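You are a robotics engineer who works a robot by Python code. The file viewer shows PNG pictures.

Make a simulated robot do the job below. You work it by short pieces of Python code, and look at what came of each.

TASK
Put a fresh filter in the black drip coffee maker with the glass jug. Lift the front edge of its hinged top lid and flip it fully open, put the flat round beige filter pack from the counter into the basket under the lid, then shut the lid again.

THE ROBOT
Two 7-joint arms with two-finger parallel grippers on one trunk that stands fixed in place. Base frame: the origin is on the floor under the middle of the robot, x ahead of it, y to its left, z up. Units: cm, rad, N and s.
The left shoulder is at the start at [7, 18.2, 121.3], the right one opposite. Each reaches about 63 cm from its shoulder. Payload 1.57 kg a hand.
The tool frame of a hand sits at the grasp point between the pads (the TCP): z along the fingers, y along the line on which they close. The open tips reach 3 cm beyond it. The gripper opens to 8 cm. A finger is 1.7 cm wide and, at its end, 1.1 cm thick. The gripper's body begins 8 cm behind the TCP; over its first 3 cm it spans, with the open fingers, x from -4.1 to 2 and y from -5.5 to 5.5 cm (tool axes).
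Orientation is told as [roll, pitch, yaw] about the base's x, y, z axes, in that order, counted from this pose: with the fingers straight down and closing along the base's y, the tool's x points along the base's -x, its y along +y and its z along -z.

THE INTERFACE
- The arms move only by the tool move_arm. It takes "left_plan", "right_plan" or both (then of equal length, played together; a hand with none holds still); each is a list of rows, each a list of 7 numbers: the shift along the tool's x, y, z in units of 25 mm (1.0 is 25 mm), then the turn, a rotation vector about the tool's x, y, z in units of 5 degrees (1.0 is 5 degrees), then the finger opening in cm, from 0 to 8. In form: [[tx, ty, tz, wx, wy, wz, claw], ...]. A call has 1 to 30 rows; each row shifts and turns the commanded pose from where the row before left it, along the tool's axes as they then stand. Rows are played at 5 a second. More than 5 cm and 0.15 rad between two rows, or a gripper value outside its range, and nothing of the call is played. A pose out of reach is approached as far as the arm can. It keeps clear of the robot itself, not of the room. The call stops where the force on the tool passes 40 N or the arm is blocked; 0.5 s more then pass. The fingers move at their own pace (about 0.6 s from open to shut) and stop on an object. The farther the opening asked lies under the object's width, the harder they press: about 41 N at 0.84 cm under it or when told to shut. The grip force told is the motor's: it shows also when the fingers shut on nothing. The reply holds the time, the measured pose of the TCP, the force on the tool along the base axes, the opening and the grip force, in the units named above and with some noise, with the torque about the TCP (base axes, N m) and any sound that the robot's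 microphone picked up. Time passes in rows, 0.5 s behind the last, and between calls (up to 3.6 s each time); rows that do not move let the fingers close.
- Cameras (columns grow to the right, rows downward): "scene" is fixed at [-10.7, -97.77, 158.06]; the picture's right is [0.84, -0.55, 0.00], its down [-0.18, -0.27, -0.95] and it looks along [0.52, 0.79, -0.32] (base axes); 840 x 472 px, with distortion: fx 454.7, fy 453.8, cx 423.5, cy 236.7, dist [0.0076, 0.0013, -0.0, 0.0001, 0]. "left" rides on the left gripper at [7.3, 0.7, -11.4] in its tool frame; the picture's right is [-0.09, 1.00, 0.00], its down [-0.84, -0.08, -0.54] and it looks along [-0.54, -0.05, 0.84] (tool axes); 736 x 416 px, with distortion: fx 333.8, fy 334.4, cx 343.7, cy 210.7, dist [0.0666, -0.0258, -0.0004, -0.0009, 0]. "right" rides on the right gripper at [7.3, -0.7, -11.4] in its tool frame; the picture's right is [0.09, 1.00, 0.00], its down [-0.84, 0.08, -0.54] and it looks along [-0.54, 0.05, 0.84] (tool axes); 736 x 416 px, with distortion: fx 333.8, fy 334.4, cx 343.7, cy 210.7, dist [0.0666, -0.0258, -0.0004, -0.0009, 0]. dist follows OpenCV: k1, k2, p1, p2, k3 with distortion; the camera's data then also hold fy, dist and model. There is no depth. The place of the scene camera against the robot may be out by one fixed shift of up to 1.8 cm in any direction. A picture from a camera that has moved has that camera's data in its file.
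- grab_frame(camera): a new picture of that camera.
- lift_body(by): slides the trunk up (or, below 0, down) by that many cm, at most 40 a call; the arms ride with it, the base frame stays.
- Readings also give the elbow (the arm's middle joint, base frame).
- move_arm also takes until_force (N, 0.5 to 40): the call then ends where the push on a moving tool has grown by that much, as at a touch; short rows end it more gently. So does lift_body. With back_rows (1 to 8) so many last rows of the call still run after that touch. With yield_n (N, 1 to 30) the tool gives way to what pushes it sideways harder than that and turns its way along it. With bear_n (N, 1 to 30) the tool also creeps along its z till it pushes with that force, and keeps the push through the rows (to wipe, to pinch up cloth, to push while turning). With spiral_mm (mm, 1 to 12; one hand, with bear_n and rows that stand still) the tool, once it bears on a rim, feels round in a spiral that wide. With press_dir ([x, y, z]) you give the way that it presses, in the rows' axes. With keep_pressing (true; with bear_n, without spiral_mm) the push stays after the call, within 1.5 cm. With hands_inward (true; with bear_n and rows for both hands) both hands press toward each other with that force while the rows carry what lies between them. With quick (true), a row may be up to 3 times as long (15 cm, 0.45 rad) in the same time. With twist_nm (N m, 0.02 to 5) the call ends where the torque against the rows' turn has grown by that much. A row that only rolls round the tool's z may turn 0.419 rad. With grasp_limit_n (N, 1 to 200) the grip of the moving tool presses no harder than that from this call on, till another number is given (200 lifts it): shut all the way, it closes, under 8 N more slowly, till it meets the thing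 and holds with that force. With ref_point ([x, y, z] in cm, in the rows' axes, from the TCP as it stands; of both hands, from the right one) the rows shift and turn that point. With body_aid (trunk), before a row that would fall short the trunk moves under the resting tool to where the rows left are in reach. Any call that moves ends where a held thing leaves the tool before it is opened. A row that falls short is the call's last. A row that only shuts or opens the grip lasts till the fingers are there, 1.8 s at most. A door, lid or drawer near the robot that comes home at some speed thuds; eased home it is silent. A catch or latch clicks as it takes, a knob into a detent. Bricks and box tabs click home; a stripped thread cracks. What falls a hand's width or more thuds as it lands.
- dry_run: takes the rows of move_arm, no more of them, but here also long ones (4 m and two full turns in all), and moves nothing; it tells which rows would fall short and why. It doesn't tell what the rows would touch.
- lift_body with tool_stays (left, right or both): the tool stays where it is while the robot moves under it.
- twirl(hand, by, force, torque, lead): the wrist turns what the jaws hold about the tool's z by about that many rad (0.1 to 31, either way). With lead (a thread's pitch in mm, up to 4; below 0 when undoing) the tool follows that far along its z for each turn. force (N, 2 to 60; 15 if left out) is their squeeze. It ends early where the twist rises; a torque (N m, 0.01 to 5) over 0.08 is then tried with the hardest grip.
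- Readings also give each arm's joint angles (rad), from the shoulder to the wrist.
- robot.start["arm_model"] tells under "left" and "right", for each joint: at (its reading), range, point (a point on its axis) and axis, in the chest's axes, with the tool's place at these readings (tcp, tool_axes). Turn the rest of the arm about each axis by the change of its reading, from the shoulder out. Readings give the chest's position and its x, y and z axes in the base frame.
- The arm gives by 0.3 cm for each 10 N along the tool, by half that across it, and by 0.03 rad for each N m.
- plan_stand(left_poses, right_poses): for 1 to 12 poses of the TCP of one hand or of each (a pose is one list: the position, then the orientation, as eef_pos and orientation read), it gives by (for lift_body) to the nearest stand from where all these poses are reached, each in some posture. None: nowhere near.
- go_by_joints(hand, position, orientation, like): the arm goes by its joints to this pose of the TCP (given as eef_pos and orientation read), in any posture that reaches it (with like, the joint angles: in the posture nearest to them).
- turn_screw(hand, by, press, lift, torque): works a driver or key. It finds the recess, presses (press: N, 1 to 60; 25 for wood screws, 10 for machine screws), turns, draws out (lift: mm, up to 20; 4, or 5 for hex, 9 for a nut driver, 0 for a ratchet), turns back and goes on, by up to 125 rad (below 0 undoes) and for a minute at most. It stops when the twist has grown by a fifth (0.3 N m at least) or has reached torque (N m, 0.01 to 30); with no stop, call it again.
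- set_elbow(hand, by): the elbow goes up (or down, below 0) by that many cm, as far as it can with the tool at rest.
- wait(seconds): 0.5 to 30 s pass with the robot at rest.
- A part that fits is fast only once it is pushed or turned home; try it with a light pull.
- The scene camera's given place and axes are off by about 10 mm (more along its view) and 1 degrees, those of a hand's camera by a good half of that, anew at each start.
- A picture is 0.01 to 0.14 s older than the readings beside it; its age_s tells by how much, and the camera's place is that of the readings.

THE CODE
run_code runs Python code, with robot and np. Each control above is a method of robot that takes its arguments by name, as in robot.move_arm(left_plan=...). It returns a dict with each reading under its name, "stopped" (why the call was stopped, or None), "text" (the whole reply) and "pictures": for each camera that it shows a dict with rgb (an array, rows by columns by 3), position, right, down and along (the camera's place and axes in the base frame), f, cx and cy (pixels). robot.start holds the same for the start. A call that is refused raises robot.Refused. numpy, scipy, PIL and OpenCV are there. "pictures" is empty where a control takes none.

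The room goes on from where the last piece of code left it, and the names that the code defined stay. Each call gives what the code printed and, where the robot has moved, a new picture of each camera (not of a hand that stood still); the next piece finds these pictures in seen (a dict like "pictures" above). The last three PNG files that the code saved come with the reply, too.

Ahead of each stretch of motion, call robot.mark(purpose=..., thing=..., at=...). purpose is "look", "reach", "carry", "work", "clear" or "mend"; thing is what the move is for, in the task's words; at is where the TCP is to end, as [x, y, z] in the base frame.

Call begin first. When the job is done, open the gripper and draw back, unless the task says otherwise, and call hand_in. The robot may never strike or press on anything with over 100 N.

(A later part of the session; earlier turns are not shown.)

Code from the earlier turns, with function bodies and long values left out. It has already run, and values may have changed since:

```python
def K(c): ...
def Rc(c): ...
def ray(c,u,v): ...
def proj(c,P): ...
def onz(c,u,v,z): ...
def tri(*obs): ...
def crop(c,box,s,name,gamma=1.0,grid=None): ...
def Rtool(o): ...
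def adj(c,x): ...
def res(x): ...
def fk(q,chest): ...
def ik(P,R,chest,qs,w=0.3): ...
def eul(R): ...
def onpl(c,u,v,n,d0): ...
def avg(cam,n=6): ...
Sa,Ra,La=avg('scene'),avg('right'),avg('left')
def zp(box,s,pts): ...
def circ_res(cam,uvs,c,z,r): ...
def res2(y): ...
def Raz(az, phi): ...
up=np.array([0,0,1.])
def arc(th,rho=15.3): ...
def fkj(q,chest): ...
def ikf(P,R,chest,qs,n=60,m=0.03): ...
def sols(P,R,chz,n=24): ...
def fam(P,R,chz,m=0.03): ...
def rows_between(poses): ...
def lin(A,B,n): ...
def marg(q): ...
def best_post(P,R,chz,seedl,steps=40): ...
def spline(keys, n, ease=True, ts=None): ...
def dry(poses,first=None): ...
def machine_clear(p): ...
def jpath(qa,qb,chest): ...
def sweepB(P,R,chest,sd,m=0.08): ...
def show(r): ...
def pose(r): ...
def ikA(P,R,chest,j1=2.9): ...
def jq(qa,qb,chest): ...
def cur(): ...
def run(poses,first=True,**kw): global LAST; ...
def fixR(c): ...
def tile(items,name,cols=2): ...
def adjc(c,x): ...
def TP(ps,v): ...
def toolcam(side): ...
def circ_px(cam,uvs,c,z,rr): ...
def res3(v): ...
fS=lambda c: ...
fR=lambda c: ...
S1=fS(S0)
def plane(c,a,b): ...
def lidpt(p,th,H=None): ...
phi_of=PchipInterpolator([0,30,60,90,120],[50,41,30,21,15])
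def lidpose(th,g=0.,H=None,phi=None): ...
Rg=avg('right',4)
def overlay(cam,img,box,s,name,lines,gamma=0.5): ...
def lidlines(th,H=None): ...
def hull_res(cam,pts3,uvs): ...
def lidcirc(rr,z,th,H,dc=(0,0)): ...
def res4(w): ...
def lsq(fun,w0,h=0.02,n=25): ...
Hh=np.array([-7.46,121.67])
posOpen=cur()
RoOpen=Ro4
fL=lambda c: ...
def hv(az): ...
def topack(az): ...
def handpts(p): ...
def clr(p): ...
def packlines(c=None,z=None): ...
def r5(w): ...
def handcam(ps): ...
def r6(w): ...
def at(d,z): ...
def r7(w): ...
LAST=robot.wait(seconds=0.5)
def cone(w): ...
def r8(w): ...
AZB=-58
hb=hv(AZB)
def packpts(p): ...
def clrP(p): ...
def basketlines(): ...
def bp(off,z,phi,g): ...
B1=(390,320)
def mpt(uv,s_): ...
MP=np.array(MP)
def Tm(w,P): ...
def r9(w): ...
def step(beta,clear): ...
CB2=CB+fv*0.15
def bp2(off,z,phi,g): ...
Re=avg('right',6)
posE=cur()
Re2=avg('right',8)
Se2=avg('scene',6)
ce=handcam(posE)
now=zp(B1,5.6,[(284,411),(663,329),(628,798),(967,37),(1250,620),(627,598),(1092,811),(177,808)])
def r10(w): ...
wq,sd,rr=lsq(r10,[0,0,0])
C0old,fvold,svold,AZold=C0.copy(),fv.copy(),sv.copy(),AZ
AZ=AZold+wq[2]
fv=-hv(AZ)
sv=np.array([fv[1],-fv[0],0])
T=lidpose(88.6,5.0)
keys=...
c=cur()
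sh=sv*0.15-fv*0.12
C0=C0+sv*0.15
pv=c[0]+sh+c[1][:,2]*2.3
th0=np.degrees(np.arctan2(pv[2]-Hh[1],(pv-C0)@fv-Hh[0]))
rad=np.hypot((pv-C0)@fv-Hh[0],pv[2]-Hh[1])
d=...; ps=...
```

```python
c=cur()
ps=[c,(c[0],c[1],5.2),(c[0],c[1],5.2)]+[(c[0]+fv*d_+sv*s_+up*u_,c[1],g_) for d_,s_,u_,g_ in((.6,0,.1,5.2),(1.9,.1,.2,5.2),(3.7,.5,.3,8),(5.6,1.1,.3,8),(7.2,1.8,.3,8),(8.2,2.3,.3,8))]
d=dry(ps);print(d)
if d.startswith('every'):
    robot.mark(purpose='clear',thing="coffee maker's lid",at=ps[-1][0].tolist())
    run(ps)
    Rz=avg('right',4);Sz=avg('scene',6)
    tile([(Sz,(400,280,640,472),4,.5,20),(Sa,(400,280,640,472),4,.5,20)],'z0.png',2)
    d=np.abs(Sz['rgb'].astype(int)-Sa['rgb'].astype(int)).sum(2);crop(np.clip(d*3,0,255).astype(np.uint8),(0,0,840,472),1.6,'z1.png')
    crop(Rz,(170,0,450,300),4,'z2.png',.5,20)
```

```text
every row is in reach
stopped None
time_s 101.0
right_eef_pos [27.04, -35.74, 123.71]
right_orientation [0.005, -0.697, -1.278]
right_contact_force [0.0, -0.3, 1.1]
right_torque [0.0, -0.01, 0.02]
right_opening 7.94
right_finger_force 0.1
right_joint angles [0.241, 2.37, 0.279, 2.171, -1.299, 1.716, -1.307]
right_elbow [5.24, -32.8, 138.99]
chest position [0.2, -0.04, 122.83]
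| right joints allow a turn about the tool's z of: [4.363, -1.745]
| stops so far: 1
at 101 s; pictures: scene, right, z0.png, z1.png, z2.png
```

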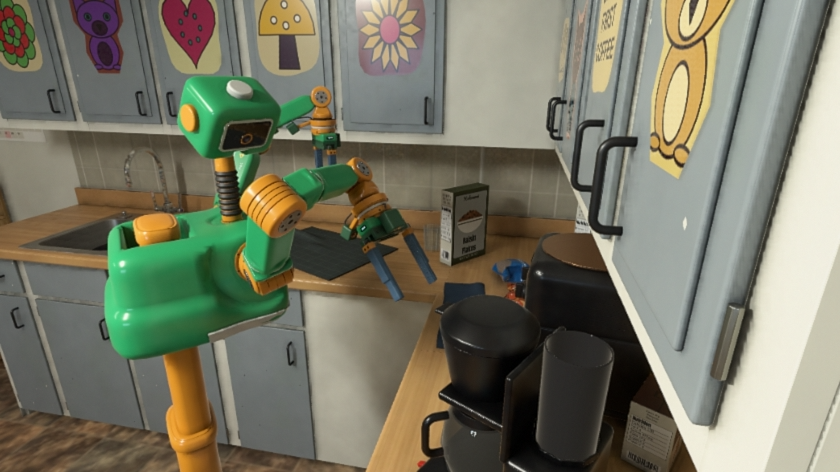

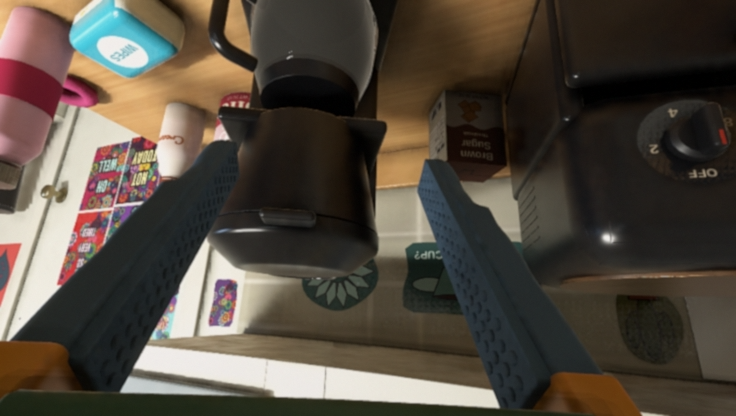

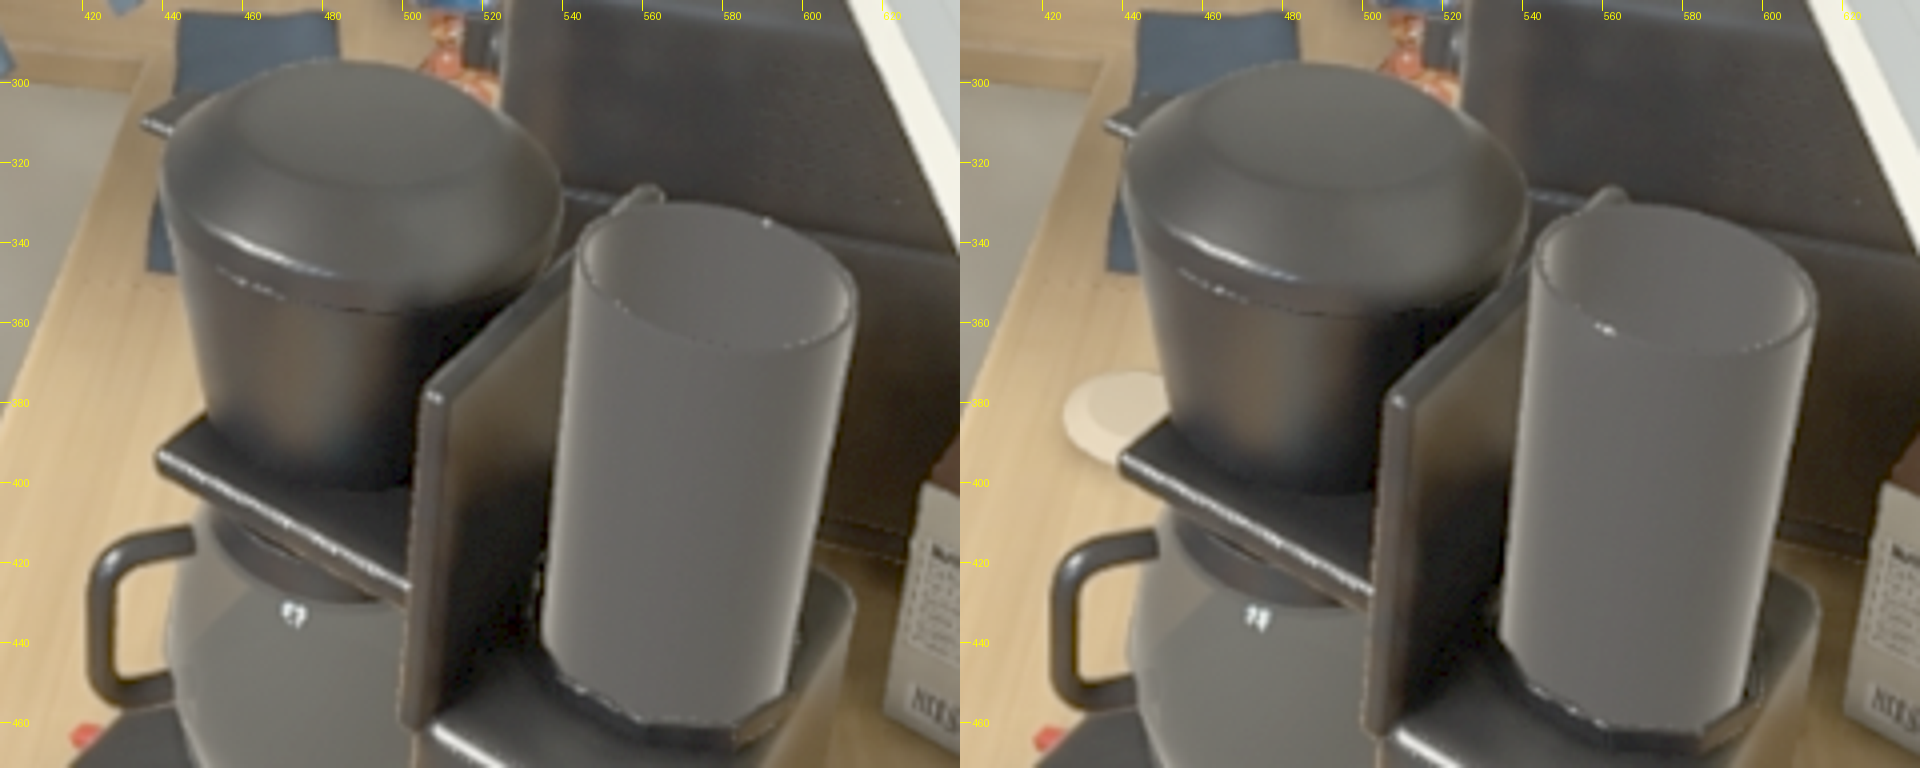

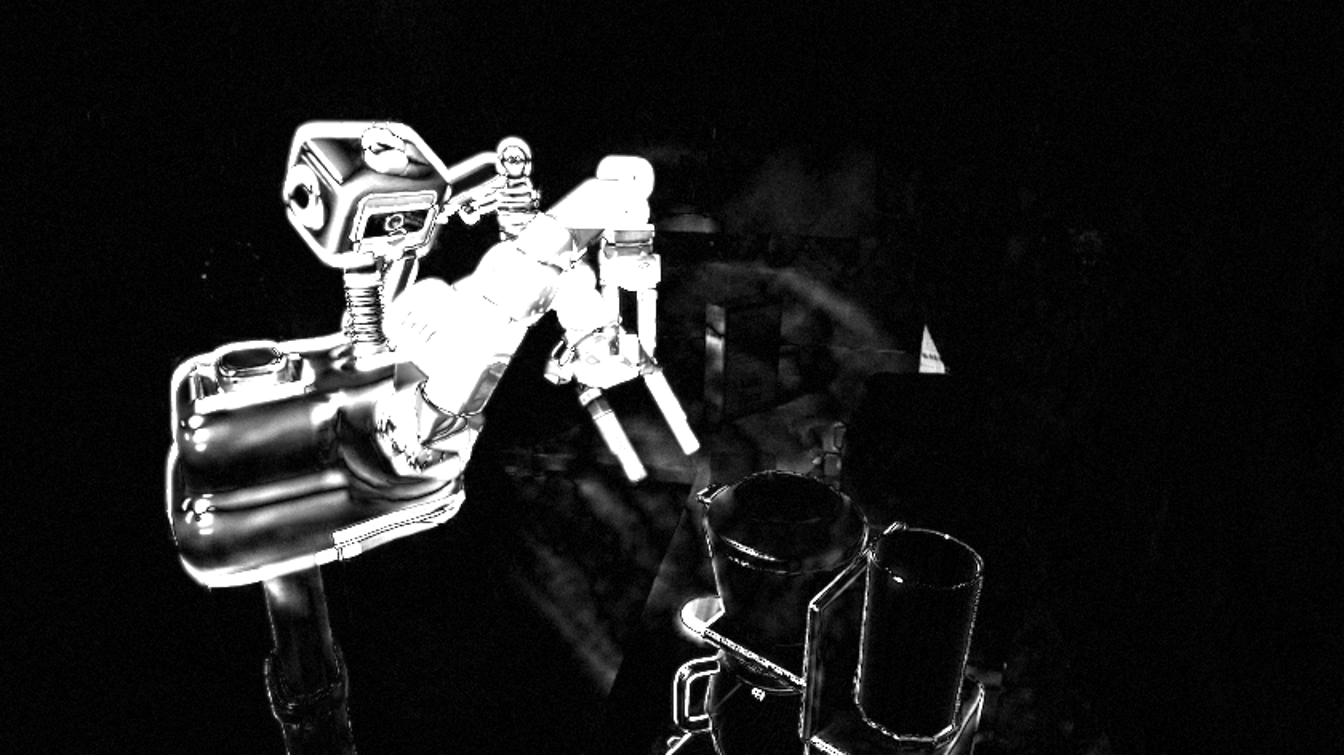

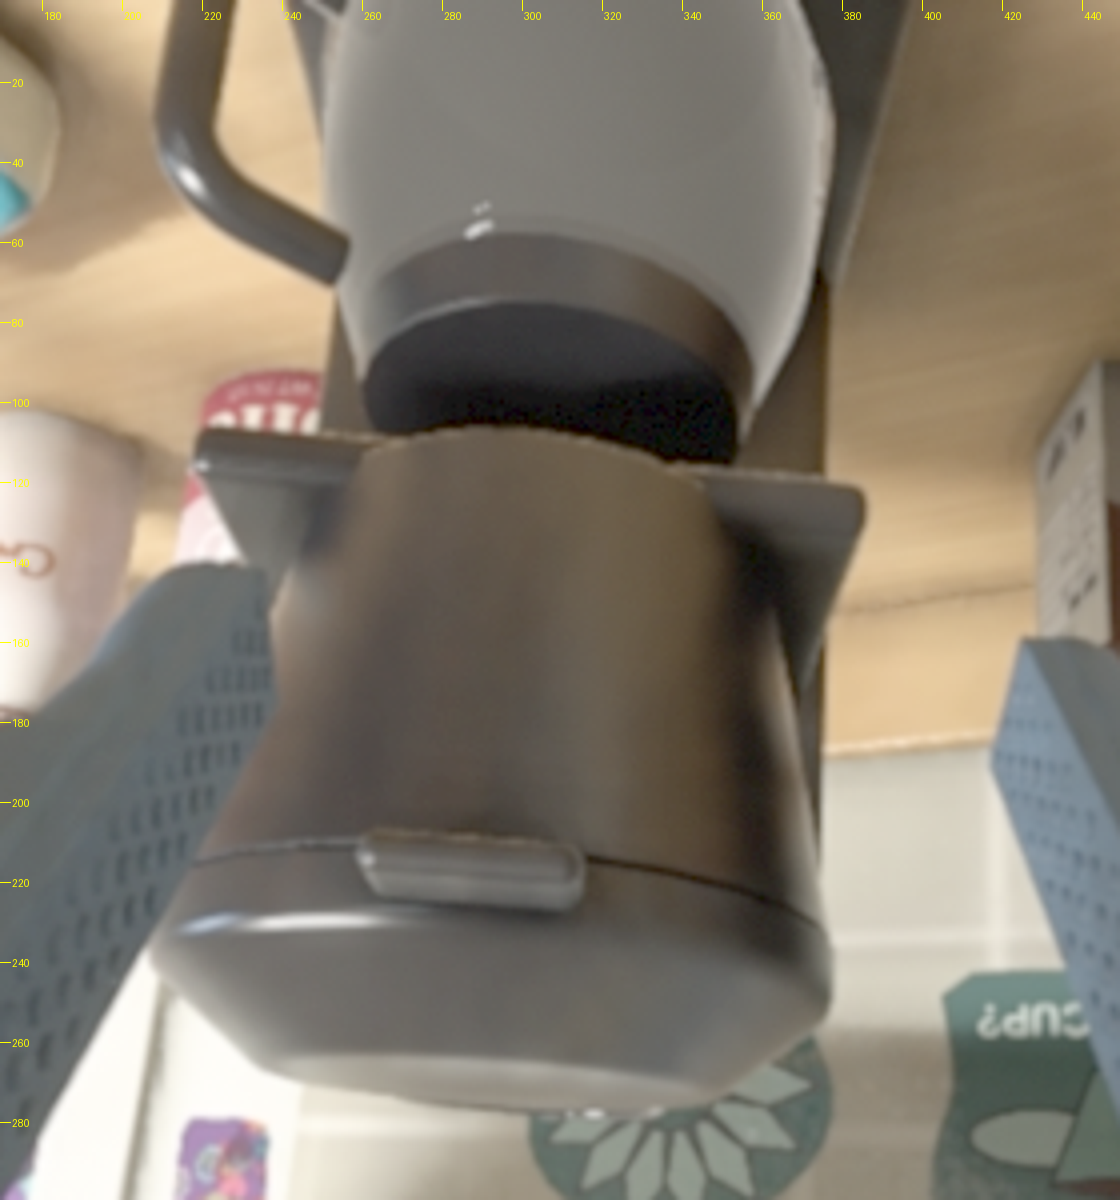

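Request:
hand_in()

```text
Handed in.
```

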